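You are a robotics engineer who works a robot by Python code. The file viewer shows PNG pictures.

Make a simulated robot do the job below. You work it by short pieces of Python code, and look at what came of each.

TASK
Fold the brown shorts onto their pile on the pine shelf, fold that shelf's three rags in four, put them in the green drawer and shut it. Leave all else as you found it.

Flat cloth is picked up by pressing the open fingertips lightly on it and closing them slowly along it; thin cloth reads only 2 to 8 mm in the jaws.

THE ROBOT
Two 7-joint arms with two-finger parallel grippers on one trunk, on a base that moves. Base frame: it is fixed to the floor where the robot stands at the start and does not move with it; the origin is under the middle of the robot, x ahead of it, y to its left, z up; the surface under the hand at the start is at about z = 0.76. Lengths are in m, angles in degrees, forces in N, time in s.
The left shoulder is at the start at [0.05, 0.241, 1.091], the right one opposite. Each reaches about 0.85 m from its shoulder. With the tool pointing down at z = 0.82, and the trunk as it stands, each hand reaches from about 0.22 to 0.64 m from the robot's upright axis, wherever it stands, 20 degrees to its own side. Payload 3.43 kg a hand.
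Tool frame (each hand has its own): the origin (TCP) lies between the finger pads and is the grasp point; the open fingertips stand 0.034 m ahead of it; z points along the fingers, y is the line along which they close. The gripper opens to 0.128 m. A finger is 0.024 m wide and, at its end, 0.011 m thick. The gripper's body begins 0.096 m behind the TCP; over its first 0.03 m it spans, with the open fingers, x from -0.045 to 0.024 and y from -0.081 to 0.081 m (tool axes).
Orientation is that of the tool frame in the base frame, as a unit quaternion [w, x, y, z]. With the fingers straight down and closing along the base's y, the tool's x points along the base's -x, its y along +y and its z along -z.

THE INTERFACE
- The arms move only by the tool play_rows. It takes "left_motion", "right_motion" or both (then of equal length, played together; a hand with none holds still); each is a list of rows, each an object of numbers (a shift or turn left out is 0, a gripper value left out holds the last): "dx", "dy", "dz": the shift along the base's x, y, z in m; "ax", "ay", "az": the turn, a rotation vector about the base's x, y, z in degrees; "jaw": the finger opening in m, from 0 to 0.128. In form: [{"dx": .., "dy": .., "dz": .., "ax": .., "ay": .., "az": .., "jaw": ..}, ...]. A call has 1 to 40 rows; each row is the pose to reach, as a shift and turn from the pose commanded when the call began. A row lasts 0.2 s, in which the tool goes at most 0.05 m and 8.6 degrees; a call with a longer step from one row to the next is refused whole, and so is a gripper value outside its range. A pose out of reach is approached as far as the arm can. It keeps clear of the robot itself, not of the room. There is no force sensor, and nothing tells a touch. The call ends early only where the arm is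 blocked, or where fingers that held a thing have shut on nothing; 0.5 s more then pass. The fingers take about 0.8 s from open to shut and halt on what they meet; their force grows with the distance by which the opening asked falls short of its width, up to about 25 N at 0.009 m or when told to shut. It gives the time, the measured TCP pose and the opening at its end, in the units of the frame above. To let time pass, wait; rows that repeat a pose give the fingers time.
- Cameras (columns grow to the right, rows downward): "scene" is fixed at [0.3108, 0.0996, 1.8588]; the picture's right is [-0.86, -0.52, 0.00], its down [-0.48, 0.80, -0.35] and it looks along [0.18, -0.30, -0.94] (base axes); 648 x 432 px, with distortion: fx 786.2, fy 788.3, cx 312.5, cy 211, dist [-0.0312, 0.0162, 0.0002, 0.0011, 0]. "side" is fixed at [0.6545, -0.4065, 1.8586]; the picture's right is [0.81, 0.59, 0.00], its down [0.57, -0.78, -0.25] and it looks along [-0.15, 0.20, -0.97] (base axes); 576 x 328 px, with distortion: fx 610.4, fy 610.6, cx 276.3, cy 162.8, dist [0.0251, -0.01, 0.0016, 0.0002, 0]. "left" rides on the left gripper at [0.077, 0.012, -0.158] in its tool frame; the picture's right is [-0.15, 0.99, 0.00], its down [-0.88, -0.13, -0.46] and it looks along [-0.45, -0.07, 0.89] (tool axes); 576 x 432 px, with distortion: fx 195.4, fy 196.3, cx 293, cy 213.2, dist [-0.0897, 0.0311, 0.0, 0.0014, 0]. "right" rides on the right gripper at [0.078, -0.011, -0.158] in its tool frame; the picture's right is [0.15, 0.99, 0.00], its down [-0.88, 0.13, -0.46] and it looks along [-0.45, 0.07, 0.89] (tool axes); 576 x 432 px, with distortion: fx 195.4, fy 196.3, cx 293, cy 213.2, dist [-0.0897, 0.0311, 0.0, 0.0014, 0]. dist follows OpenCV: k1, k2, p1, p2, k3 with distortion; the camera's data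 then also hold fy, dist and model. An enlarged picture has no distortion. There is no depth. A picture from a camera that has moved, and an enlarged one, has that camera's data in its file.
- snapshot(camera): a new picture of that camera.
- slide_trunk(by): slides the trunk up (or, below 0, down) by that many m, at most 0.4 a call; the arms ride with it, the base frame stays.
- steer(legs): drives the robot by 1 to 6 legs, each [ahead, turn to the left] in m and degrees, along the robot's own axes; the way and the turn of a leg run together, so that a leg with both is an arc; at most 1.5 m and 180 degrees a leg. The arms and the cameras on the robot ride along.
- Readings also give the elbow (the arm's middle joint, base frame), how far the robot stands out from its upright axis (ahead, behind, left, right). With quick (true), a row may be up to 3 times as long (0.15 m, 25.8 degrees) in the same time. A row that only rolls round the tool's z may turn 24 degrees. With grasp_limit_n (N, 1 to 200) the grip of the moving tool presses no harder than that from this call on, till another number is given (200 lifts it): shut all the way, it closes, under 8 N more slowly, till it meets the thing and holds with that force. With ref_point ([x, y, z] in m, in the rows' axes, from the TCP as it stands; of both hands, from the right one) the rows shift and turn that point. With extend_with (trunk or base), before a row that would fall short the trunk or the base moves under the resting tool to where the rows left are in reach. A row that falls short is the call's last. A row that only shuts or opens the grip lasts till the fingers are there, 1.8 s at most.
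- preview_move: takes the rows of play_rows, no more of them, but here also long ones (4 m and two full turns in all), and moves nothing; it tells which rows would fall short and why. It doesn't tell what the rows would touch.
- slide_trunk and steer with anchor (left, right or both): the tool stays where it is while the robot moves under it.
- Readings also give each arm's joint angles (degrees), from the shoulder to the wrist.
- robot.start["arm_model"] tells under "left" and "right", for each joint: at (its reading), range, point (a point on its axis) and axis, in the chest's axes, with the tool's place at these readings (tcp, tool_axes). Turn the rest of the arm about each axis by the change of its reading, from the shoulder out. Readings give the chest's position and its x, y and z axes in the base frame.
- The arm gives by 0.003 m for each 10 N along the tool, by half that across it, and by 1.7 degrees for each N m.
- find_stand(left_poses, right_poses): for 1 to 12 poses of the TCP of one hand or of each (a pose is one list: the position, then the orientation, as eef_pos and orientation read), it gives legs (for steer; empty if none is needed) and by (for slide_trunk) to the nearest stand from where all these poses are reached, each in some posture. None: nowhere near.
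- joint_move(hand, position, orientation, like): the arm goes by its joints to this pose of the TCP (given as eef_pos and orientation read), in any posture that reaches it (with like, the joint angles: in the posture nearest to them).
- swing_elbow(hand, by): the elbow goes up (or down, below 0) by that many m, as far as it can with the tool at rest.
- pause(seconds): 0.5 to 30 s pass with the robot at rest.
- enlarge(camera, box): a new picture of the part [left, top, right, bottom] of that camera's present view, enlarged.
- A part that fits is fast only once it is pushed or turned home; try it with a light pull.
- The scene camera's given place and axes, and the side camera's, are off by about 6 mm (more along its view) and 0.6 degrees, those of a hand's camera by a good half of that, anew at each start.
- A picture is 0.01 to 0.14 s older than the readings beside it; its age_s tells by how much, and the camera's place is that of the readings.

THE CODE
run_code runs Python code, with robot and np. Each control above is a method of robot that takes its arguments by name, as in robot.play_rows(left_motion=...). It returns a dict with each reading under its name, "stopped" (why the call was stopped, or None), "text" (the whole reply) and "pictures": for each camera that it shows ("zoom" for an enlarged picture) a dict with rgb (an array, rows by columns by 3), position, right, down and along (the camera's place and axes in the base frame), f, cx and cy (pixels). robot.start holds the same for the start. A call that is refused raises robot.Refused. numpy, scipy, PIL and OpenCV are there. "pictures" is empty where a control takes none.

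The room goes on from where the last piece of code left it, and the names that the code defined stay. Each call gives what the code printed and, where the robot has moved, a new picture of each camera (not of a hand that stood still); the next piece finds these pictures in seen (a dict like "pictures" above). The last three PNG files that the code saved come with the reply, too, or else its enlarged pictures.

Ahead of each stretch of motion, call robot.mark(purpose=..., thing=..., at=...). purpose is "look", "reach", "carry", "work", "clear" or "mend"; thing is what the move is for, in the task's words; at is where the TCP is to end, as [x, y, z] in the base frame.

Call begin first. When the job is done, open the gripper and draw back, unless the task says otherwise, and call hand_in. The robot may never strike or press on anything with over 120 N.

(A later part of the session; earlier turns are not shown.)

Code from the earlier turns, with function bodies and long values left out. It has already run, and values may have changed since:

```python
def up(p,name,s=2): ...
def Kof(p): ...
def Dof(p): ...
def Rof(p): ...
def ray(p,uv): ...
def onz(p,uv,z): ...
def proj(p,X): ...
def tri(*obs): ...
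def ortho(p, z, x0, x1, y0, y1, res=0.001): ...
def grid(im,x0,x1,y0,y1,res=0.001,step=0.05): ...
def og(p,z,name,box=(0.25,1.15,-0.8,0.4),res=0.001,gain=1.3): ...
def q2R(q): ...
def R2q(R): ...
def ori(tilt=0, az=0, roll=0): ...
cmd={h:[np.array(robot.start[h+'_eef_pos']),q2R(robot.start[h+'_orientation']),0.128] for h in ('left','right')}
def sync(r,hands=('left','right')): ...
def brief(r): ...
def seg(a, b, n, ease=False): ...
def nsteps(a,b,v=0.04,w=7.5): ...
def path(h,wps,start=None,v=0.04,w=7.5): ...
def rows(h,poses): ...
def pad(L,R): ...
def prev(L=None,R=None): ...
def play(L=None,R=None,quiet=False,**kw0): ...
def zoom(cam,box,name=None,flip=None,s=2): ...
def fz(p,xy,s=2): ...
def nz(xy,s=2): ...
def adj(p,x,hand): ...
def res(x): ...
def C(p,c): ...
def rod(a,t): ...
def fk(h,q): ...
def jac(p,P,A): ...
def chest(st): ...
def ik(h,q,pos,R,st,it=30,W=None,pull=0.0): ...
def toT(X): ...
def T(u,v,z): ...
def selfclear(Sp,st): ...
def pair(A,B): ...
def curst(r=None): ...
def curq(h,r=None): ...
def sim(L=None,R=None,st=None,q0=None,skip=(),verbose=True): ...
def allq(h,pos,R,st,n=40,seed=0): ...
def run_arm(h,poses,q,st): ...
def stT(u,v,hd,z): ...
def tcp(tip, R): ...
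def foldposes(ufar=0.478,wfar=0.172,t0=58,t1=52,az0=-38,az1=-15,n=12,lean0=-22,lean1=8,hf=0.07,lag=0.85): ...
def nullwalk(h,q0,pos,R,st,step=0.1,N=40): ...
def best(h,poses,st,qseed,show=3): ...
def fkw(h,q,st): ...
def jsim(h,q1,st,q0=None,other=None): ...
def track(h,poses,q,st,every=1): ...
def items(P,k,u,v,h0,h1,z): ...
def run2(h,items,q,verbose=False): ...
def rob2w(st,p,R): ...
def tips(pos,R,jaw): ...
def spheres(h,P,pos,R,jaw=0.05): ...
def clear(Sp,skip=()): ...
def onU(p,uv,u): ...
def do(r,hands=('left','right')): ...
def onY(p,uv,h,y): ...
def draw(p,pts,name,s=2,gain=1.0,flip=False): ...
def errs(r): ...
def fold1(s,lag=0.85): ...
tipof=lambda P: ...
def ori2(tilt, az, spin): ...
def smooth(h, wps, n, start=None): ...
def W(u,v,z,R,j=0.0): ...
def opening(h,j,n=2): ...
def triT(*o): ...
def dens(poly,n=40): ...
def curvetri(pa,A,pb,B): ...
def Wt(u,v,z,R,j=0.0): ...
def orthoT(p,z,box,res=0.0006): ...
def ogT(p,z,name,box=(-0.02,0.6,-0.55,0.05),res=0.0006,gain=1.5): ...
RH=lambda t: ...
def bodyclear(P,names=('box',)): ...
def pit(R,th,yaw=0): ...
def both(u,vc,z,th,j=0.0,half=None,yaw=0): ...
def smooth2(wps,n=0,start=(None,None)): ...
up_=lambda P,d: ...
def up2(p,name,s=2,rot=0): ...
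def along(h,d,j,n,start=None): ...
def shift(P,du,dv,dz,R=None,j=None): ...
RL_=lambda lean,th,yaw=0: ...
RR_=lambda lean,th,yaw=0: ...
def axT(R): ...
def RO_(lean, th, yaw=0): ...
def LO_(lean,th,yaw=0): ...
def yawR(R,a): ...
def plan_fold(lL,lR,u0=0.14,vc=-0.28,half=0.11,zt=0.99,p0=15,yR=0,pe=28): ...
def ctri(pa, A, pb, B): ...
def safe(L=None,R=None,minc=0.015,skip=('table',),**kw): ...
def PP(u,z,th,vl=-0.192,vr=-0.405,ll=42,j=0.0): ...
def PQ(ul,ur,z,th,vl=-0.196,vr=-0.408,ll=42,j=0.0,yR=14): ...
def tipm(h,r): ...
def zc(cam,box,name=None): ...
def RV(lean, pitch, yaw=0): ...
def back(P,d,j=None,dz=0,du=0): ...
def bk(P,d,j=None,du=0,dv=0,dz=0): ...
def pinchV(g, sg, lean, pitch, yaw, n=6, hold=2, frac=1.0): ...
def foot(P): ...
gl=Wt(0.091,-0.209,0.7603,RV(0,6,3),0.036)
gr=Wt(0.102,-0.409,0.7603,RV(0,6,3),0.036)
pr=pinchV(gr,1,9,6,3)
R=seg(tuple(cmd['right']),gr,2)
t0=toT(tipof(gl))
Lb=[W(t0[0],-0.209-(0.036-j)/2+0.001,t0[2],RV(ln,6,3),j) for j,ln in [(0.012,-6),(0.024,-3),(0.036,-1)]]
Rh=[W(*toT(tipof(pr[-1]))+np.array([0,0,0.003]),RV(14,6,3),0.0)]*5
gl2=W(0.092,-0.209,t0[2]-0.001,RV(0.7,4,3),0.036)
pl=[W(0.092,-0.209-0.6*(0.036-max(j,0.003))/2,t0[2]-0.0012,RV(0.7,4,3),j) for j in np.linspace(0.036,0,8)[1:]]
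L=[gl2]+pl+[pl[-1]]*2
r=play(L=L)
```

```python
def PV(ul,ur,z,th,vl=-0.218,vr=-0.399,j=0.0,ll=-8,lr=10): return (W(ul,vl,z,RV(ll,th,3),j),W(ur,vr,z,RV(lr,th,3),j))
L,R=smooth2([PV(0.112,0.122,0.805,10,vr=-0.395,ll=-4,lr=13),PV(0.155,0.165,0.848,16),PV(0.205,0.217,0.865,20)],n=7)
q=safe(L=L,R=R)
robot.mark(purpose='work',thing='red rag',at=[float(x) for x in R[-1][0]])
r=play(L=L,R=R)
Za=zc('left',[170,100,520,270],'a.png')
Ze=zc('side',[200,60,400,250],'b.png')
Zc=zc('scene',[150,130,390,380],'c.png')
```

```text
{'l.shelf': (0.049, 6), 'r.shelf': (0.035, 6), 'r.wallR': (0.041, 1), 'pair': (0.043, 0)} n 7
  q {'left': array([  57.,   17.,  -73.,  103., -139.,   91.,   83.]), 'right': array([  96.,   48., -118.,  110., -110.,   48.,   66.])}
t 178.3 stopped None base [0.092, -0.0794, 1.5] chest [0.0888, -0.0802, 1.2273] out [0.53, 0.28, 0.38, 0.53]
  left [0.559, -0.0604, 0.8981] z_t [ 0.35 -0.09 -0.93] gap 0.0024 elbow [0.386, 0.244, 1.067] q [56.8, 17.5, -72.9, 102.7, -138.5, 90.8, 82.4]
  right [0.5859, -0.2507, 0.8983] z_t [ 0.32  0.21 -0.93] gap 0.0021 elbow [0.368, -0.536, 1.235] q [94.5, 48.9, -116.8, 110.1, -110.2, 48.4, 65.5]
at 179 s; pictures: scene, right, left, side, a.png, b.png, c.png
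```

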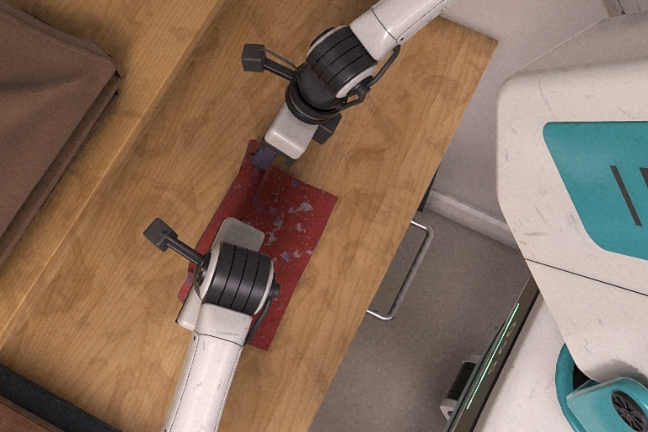

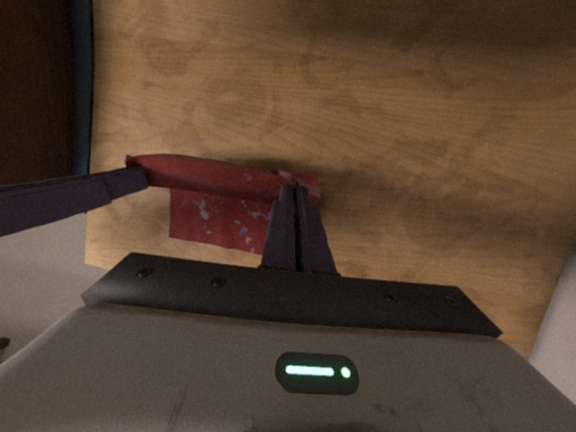

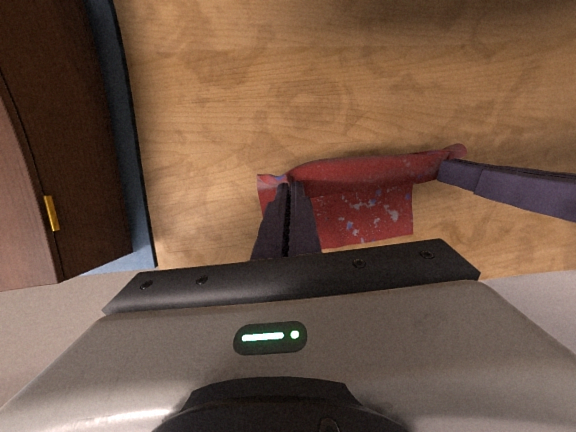

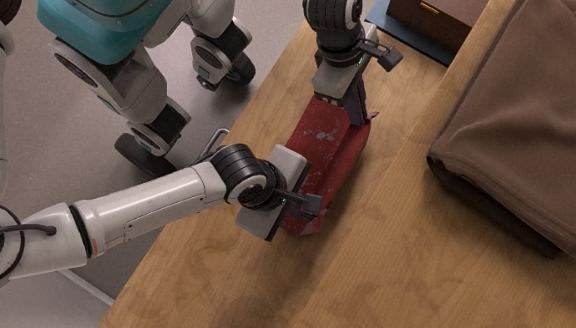

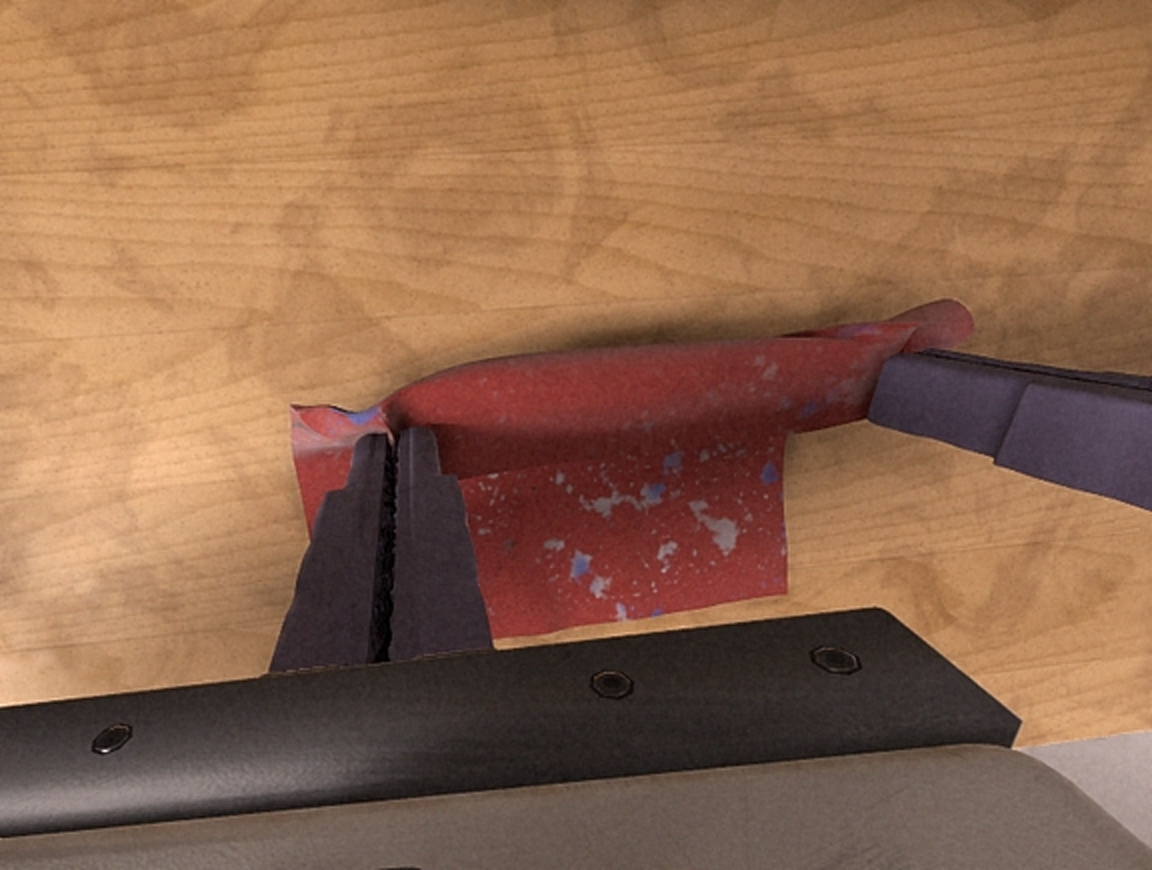

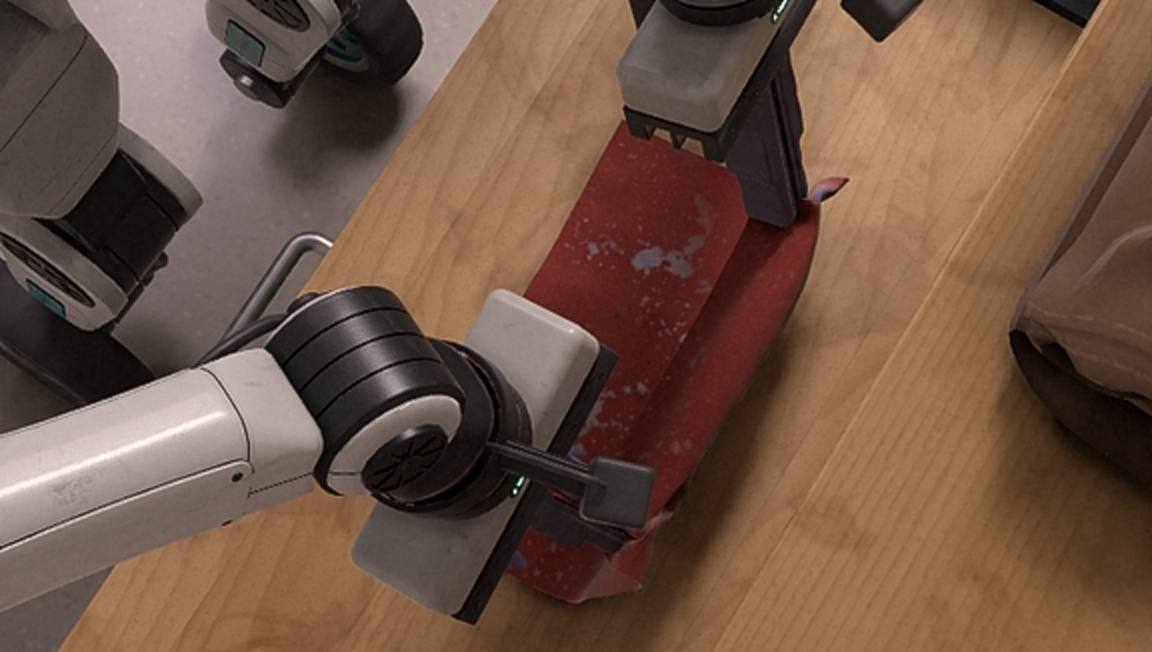

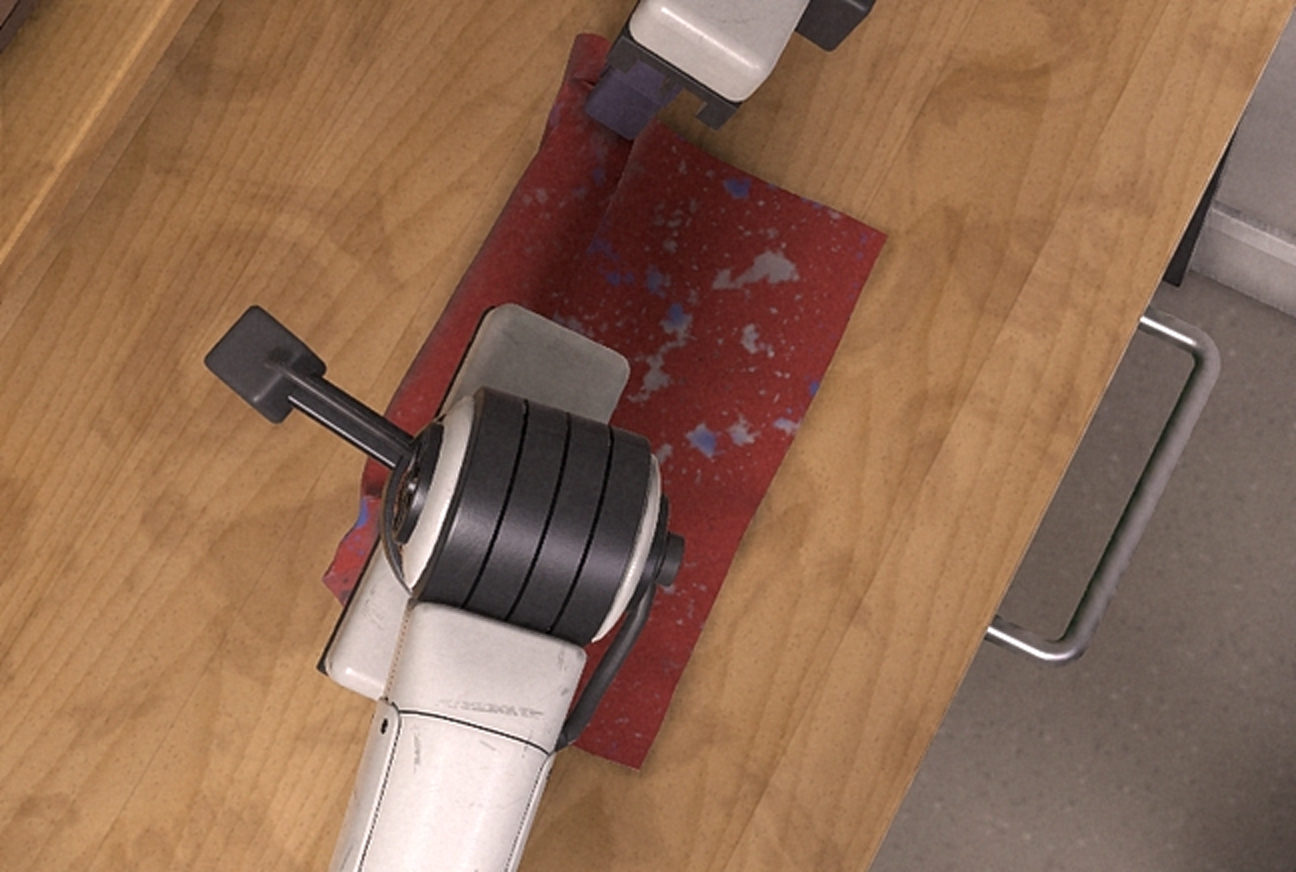

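```python
Cc=toT(onz(Zc,nz((887,236)),0.763)); Dd=toT(onz(Zc,nz((640,770)),0.763)); print(Cc,Dd)
ul=Dd[0]+0.002+0.013; ur=Cc[0]-0.002+0.012
L,R=smooth2([PV(0.165,0.176,0.838,15),PV(0.128,0.138,0.797,10,vr=-0.398),PV(ul,ur,0.7685,6,vl=-0.218,vr=-0.397,ll=-3,lr=8)],n=7)
q=safe(L=L,R=R)
r=play(L=L,R=R)
Za=zc('left',[200,40,530,240],'a.png')
Zb=zc('right',[60,20,400,240],'b.png')
Ze=zc('side',[200,60,400,250],'c.png')
```

```text
[ 0.112  -0.4335  0.763 ] [ 0.0996 -0.1847  0.763 ]
{'r.shelf': (0.048, 0), 'pair': (0.034, 6)} n 7
  q {'left': array([  48.,   14.,  -78.,   97., -135.,   90.,   83.]), 'right': array([  85.,   45., -122.,  109., -109.,   48.,   66.])}
t 180.5 stopped None base [0.092, -0.0794, 1.5] chest [0.0889, -0.0802, 1.2269] out [0.49, 0.28, 0.36, 0.52]
  left [0.4763, -0.069, 0.8038] z_t [ 0.1  -0.04 -0.99] gap 0.0024 elbow [0.362, 0.227, 1.028] q [48.5, 14.5, -78.0, 97.6, -135.1, 90.9, 82.7]
  right [0.4992, -0.254, 0.8038] z_t [ 0.08  0.15 -0.99] gap 0.0021 elbow [0.381, -0.52, 1.201] q [86.3, 44.8, -123.0, 109.1, -108.3, 48.1, 65.6]
at 180 s; pictures: scene, right, left, side, a.png, b.png, c.png
```

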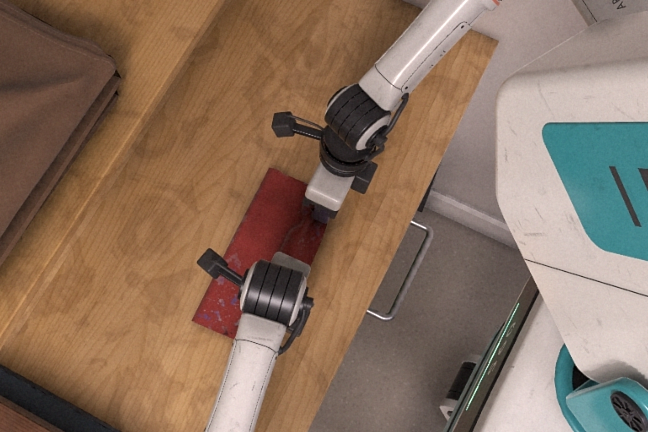

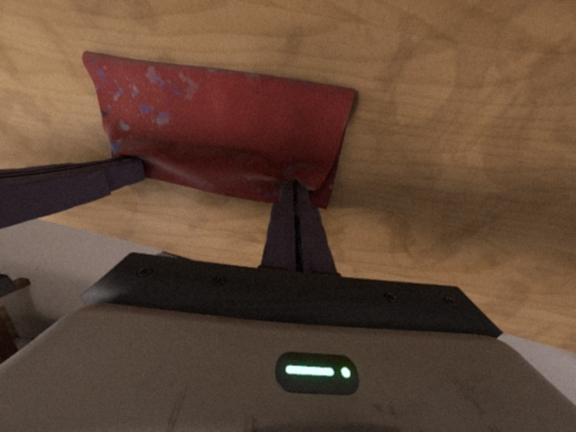

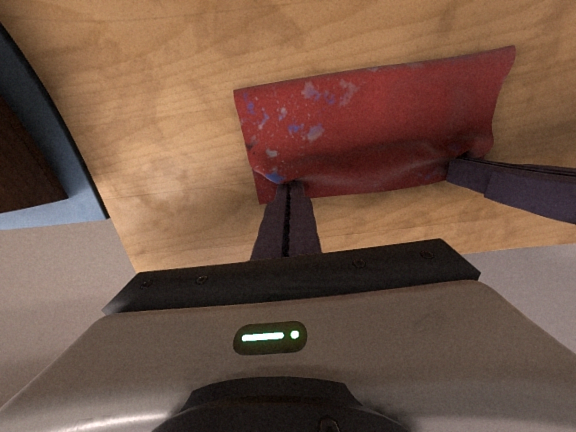

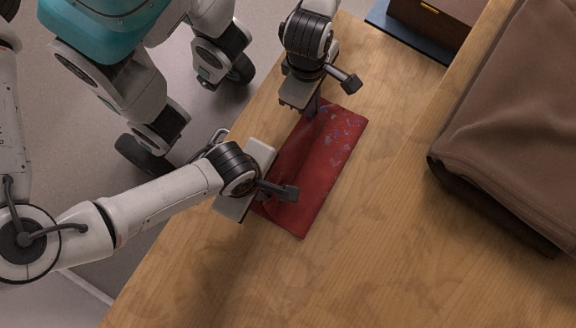

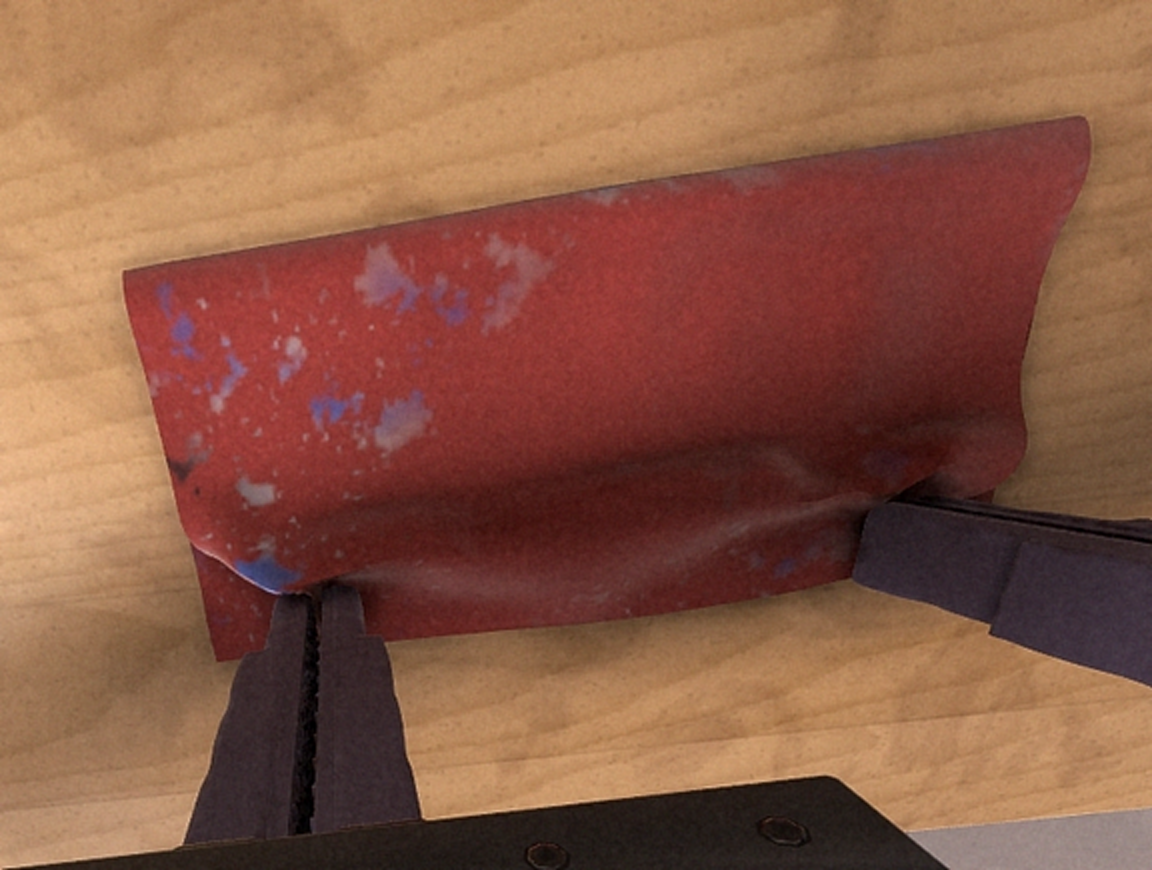

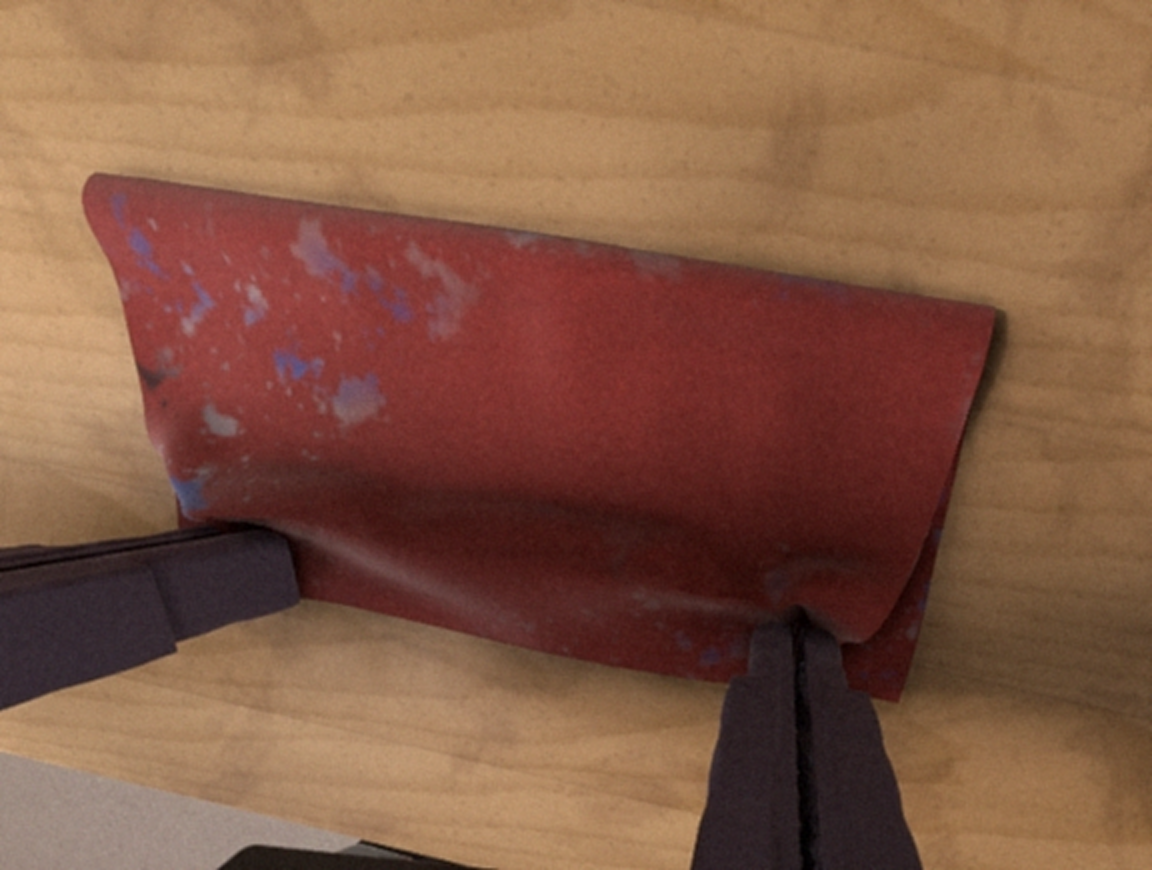

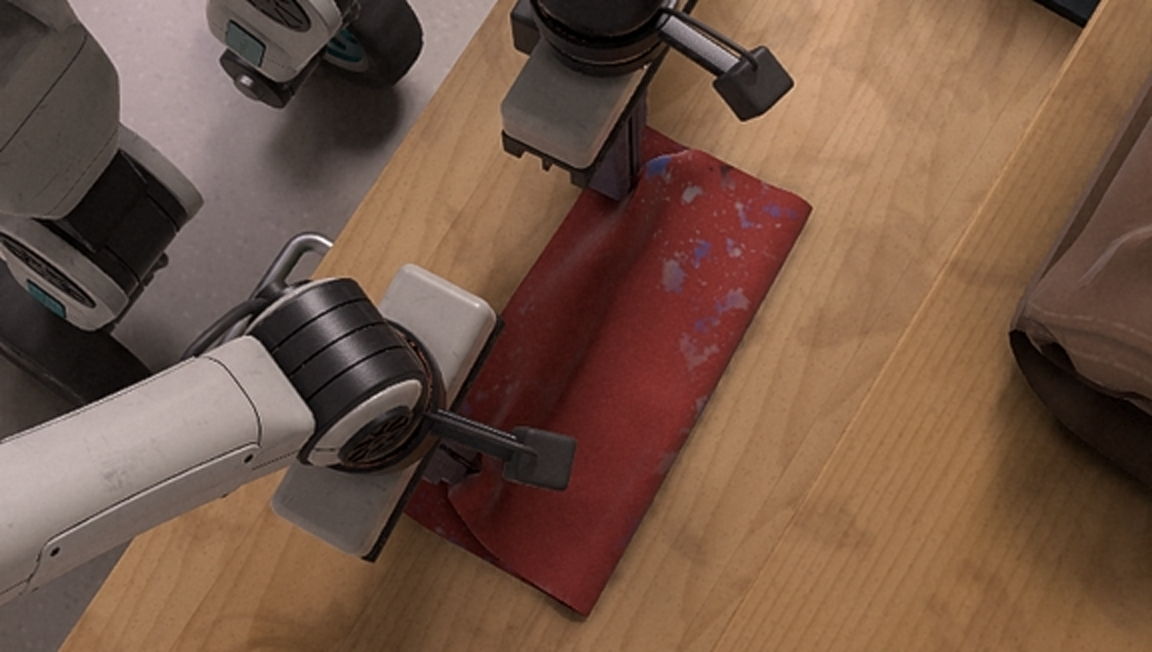

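```python
print(triT((Ze,nz((811,205))),(Za,nz((124,272))),(Zb,nz((88,180)))))
print(triT((Ze,nz((586,616))),(Za,nz((1087,120))),(Zb,nz((995,309)))))
print(toT(onz(Za,nz((217,661)),0.763)),toT(onz(Zb,nz((899,702)),0.763)))
print(toT(onz(Za,nz((600,620)),0.765)),toT(onz(Zb,nz((540,650)),0.765)))
```

```text
(array([ 0.2156, -0.176 ,  0.7793]), array([0.0032, 0.0021, 0.0018]))
(array([ 0.2294, -0.4298,  0.771 ]), array([0.0041, 0.0027, 0.0021]))
[ 0.106  -0.1793  0.763 ] [ 0.1161 -0.4353  0.763 ]
[ 0.1075 -0.3103  0.765 ] [ 0.1058 -0.3075  0.765 ]
at 180 s; pictures: none, as the robot has not moved
```

```python
cl,cr=tuple(cmd['left']),tuple(cmd['right'])
oL=shift(cl,0,0.008,0.002,j=0.026); oR=shift(cr,0,-0.006,0.003,j=0.026)
hov=W(0.168,-0.305,0.80,RV(0,4,3),0.05)
stL=W(0.07,-0.09,0.90,RV(-25,20,-25),0.04)
L,R=smooth2([(shift(oL,-0.004,0.01,0.035),shift(oR,0,0,0.03)),(W(0.085,-0.13,0.86,RV(-17,14,-12),0.035),W(0.15,-0.35,0.808,RV(3,5,3),0.04)),(stL,hov)],start=(oL,oR))
L=[oL]*2+L; R=[oR]*2+R
q=safe(L=L,R=R)
robot.mark(purpose='clear',thing='red rag',at=[float(x) for x in hov[0]])
r=play(L=L,R=R)
Za=zc('left',[200,60,500,270],'a.png')
Zb=zc('right',[150,90,450,290],'b.png')
Zc=zc('scene',[150,130,390,380],'c.png')
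```

```text
{'l.lim': (7.854, 8), 'pair': (0.048, 0)} n 9
  q {'left': array([  43.,   68.,  -62.,  136., -109.,   59.,   45.]), 'right': array([  88.,   22., -117.,   95.,  -99.,   61.,   72.])}
t 183.1 stopped None base [0.092, -0.0794, 1.5] chest [0.0889, -0.0802, 1.2254] out [0.54, 0.28, 0.59, 0.41]
  left [0.4202, 0.0706, 0.9304] z_t [ 0.18 -0.5  -0.85] gap 0.0406 elbow [0.223, 0.445, 1.132] q [42.0, 67.6, -60.2, 136.1, -107.5, 59.8, 44.4]
  right [0.5382, -0.1535, 0.8358] z_t [ 0.07  0.01 -1.  ] gap 0.05 elbow [0.442, -0.411, 1.209] q [88.5, 21.8, -116.7, 95.6, -98.5, 61.7, 71.4]
at 183 s; pictures: scene, right, left, side, a.png, b.png, c.png
```

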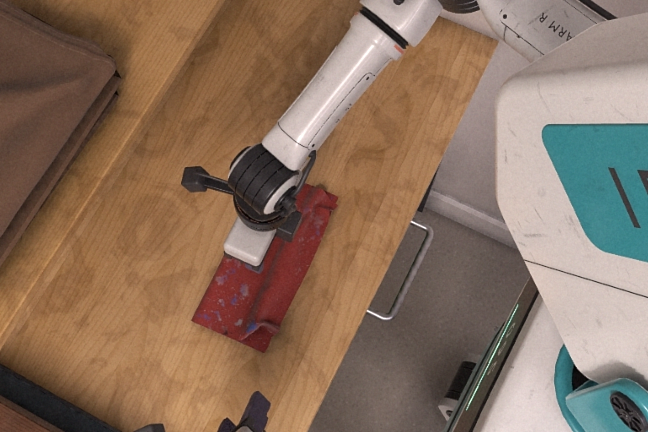

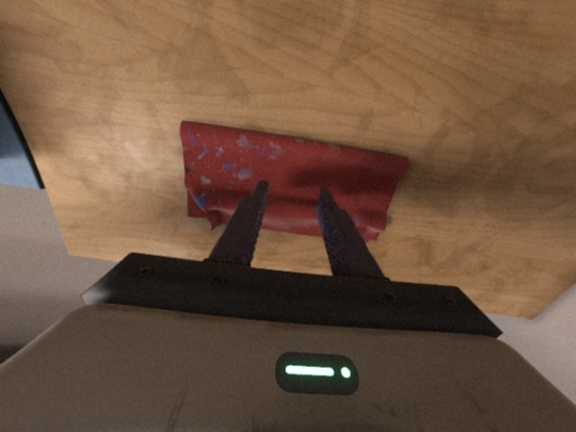

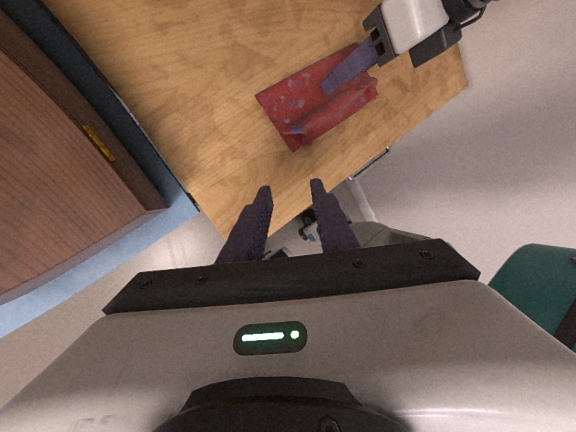

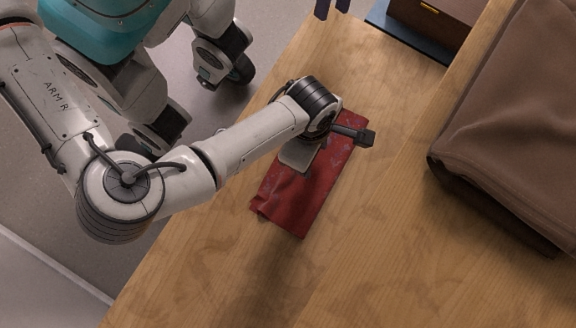

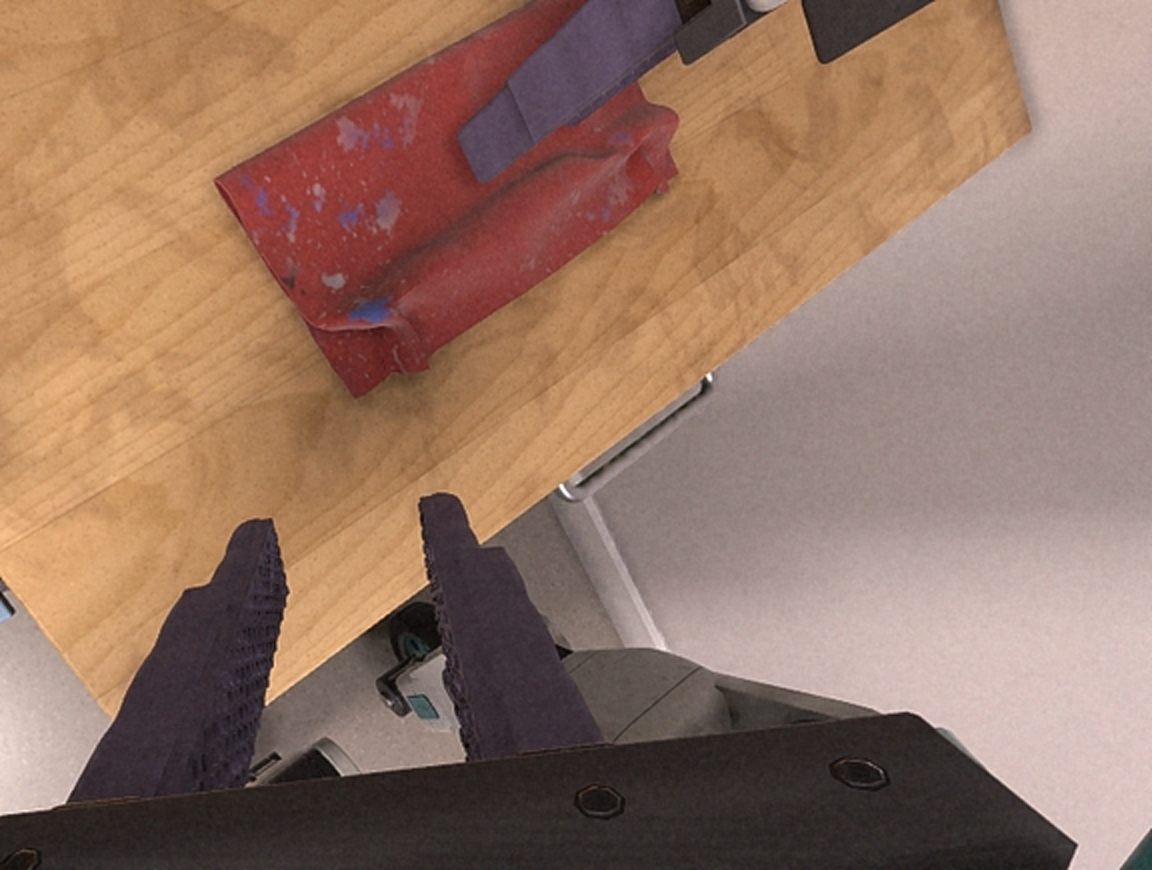

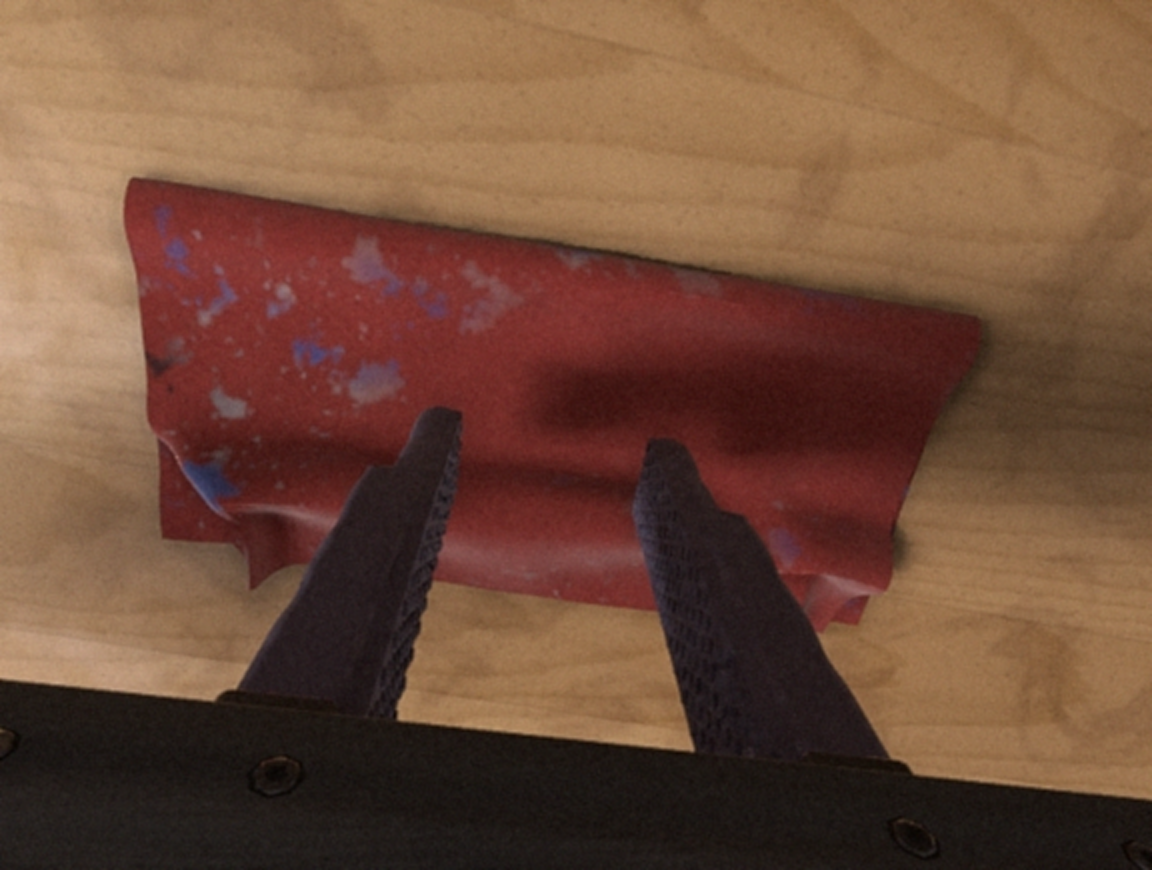

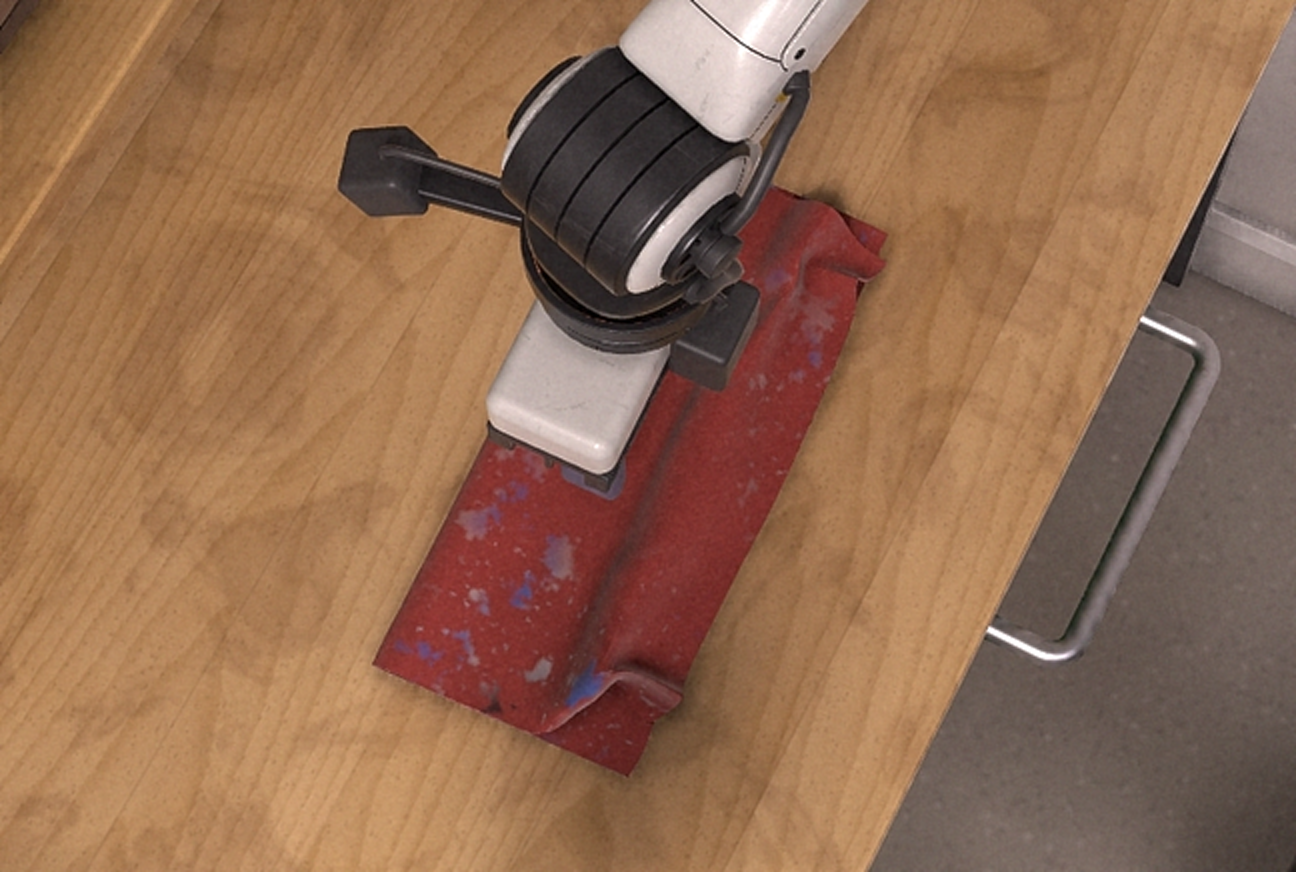

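```python
g=W(0.172,-0.3045,0.7625,RV(0,2,3),0.056)
R=seg(tuple(cmd['right']),g,3,True)+[g]
pc=[(g[0],g[1],j) for j in np.linspace(0.056,0,9)[1:]]
R=R+pc+[pc[-1]]*2
q=safe(R=R)
robot.mark(purpose='reach',thing='red rag',at=[float(x) for x in g[0]])
r=play(R=R)
print(toT(tipm('right',r))-toT(tipof(g)))
Za=zc('left',[230,20,420,170],'a.png')
Zb=zc('right',[150,60,450,270],'b.png')
```

```text
{} n 14
  q {'left': array([  42.,   68.,  -60.,  136., -108.,   60.,   44.]), 'right': array([  84.,   19., -118.,   88.,  -98.,   59.,   67.])}
t 186.6 stopped None base [0.092, -0.0794, 1.5] chest [0.0889, -0.0802, 1.2254] out [0.55, 0.28, 0.59, 0.4]
  left [0.4203, 0.0706, 0.9302] z_t [ 0.17 -0.5  -0.85] gap 0.0406 elbow [0.223, 0.444, 1.132] q [42.0, 67.5, -60.2, 136.1, -107.5, 59.9, 44.5]
  right [0.5436, -0.1528, 0.7982] z_t [ 0.04  0.   -1.  ] gap 0.0 elbow [0.4429, -0.398, 1.183] q [83.7, 19.3, -117.4, 88.5, -98.3, 59.8, 67.7]
[ 0.0005 -0.      0.0017]
at 187 s; pictures: scene, right, side, a.png, b.png
```

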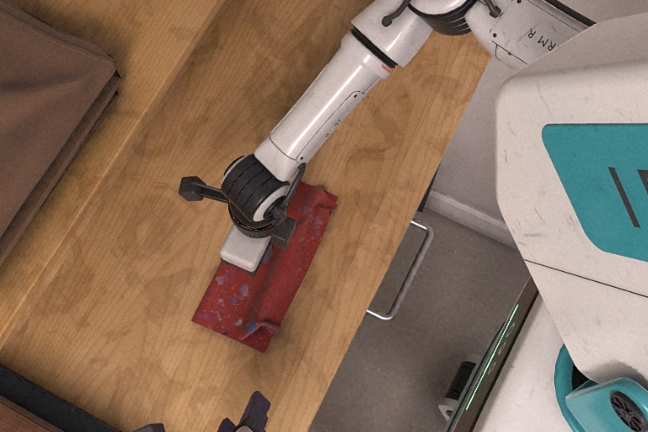

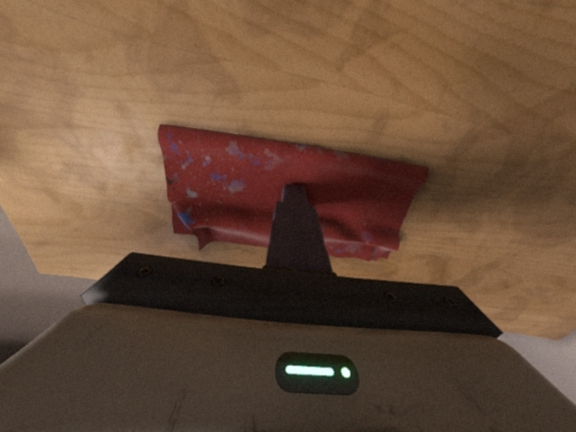

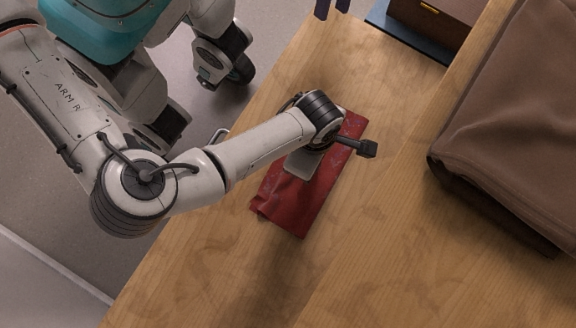

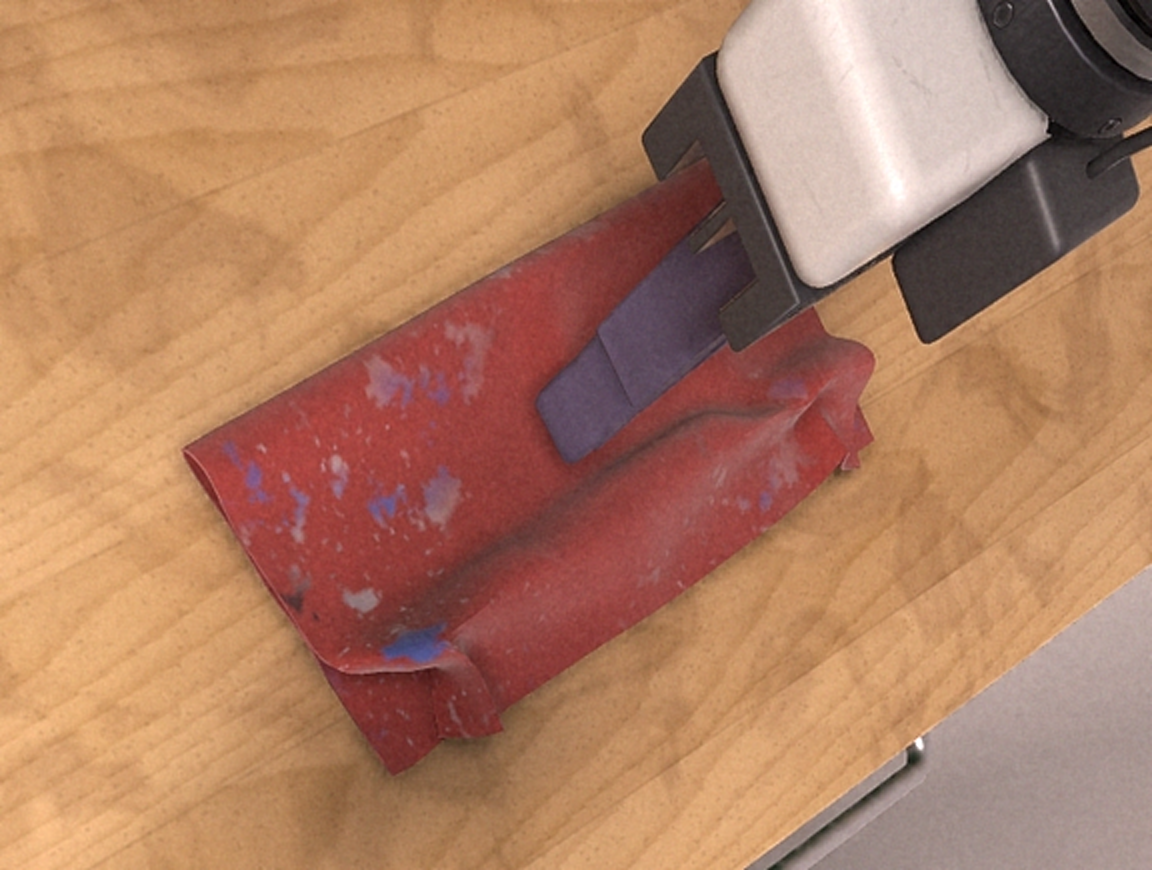

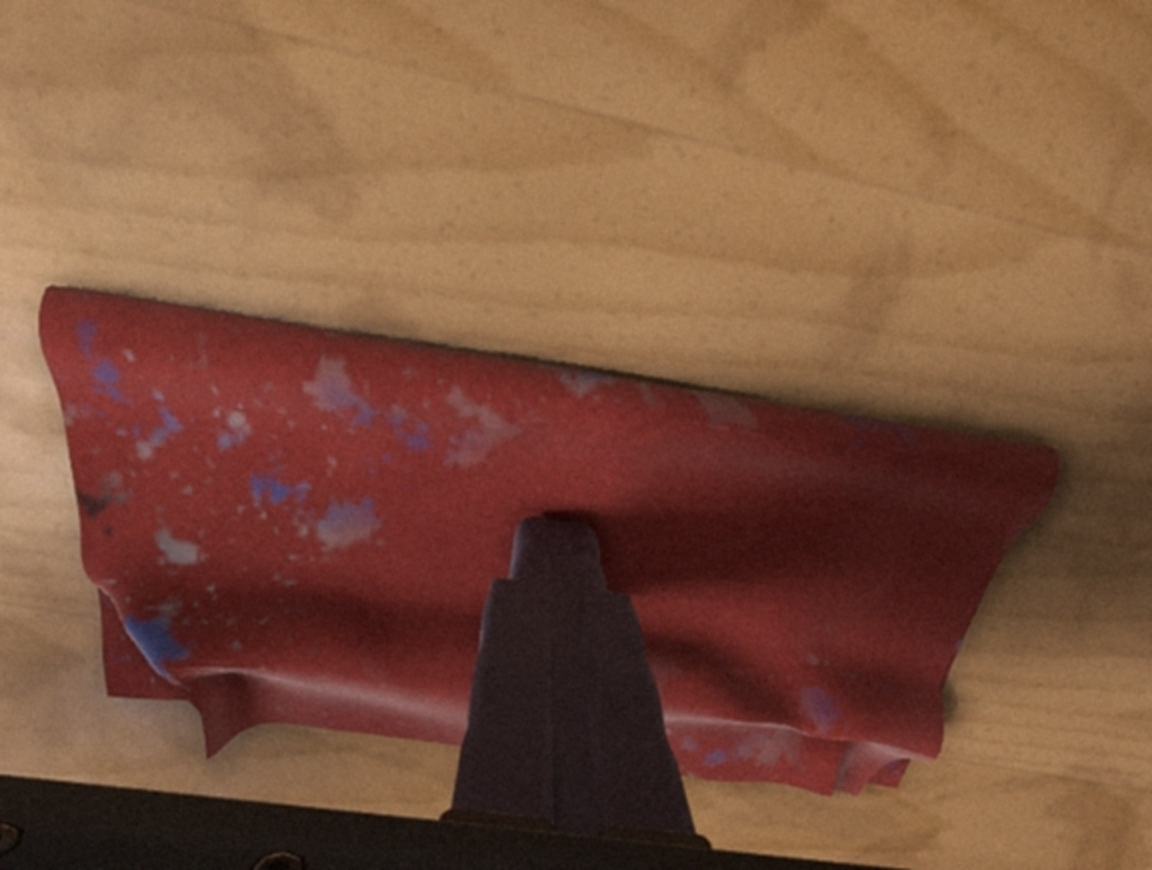

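```python
up=W(0.172,-0.3045,0.767,RV(0,2,3),0.056)
g=W(0.172,-0.3045,0.7595,RV(0,1,3),0.056)
pc=[(g[0],g[1],j) for j in np.linspace(0.056,0,9)[1:]]
r=play(R=[(up[0],up[1],0.025),up,up,g,g],quiet=True)
print(toT(tipm('right',r))-toT(tipof(g)))
r=play(R=pc+[pc[-1]]*2)
print(toT(tipm('right',r))-toT(tipof(g)))
Za=zc('left',[230,20,420,170],'a.png')
Zb=zc('right',[150,60,450,270],'b.png')
```

```text
[ 0.0006 -0.0001  0.0026]
t 196.5 stopped None base [0.092, -0.0794, 1.5] chest [0.0887, -0.0802, 1.2254] out [0.55, 0.28, 0.59, 0.4]
  left [0.4201, 0.0706, 0.9303] z_t [ 0.17 -0.5  -0.85] gap 0.0406 elbow [0.223, 0.444, 1.132] q [42.0, 67.5, -60.2, 136.1, -107.5, 59.9, 44.5]
  right [0.5438, -0.1527, 0.7964] z_t [ 0.02  0.   -1.  ] gap 0.0038 elbow [0.443, -0.396, 1.181] q [83.1, 19.0, -116.9, 87.1, -96.9, 60.2, 66.0]
[0.0001 0.0001 0.0029]
at 197 s; pictures: scene, right, side, a.png, b.png
```

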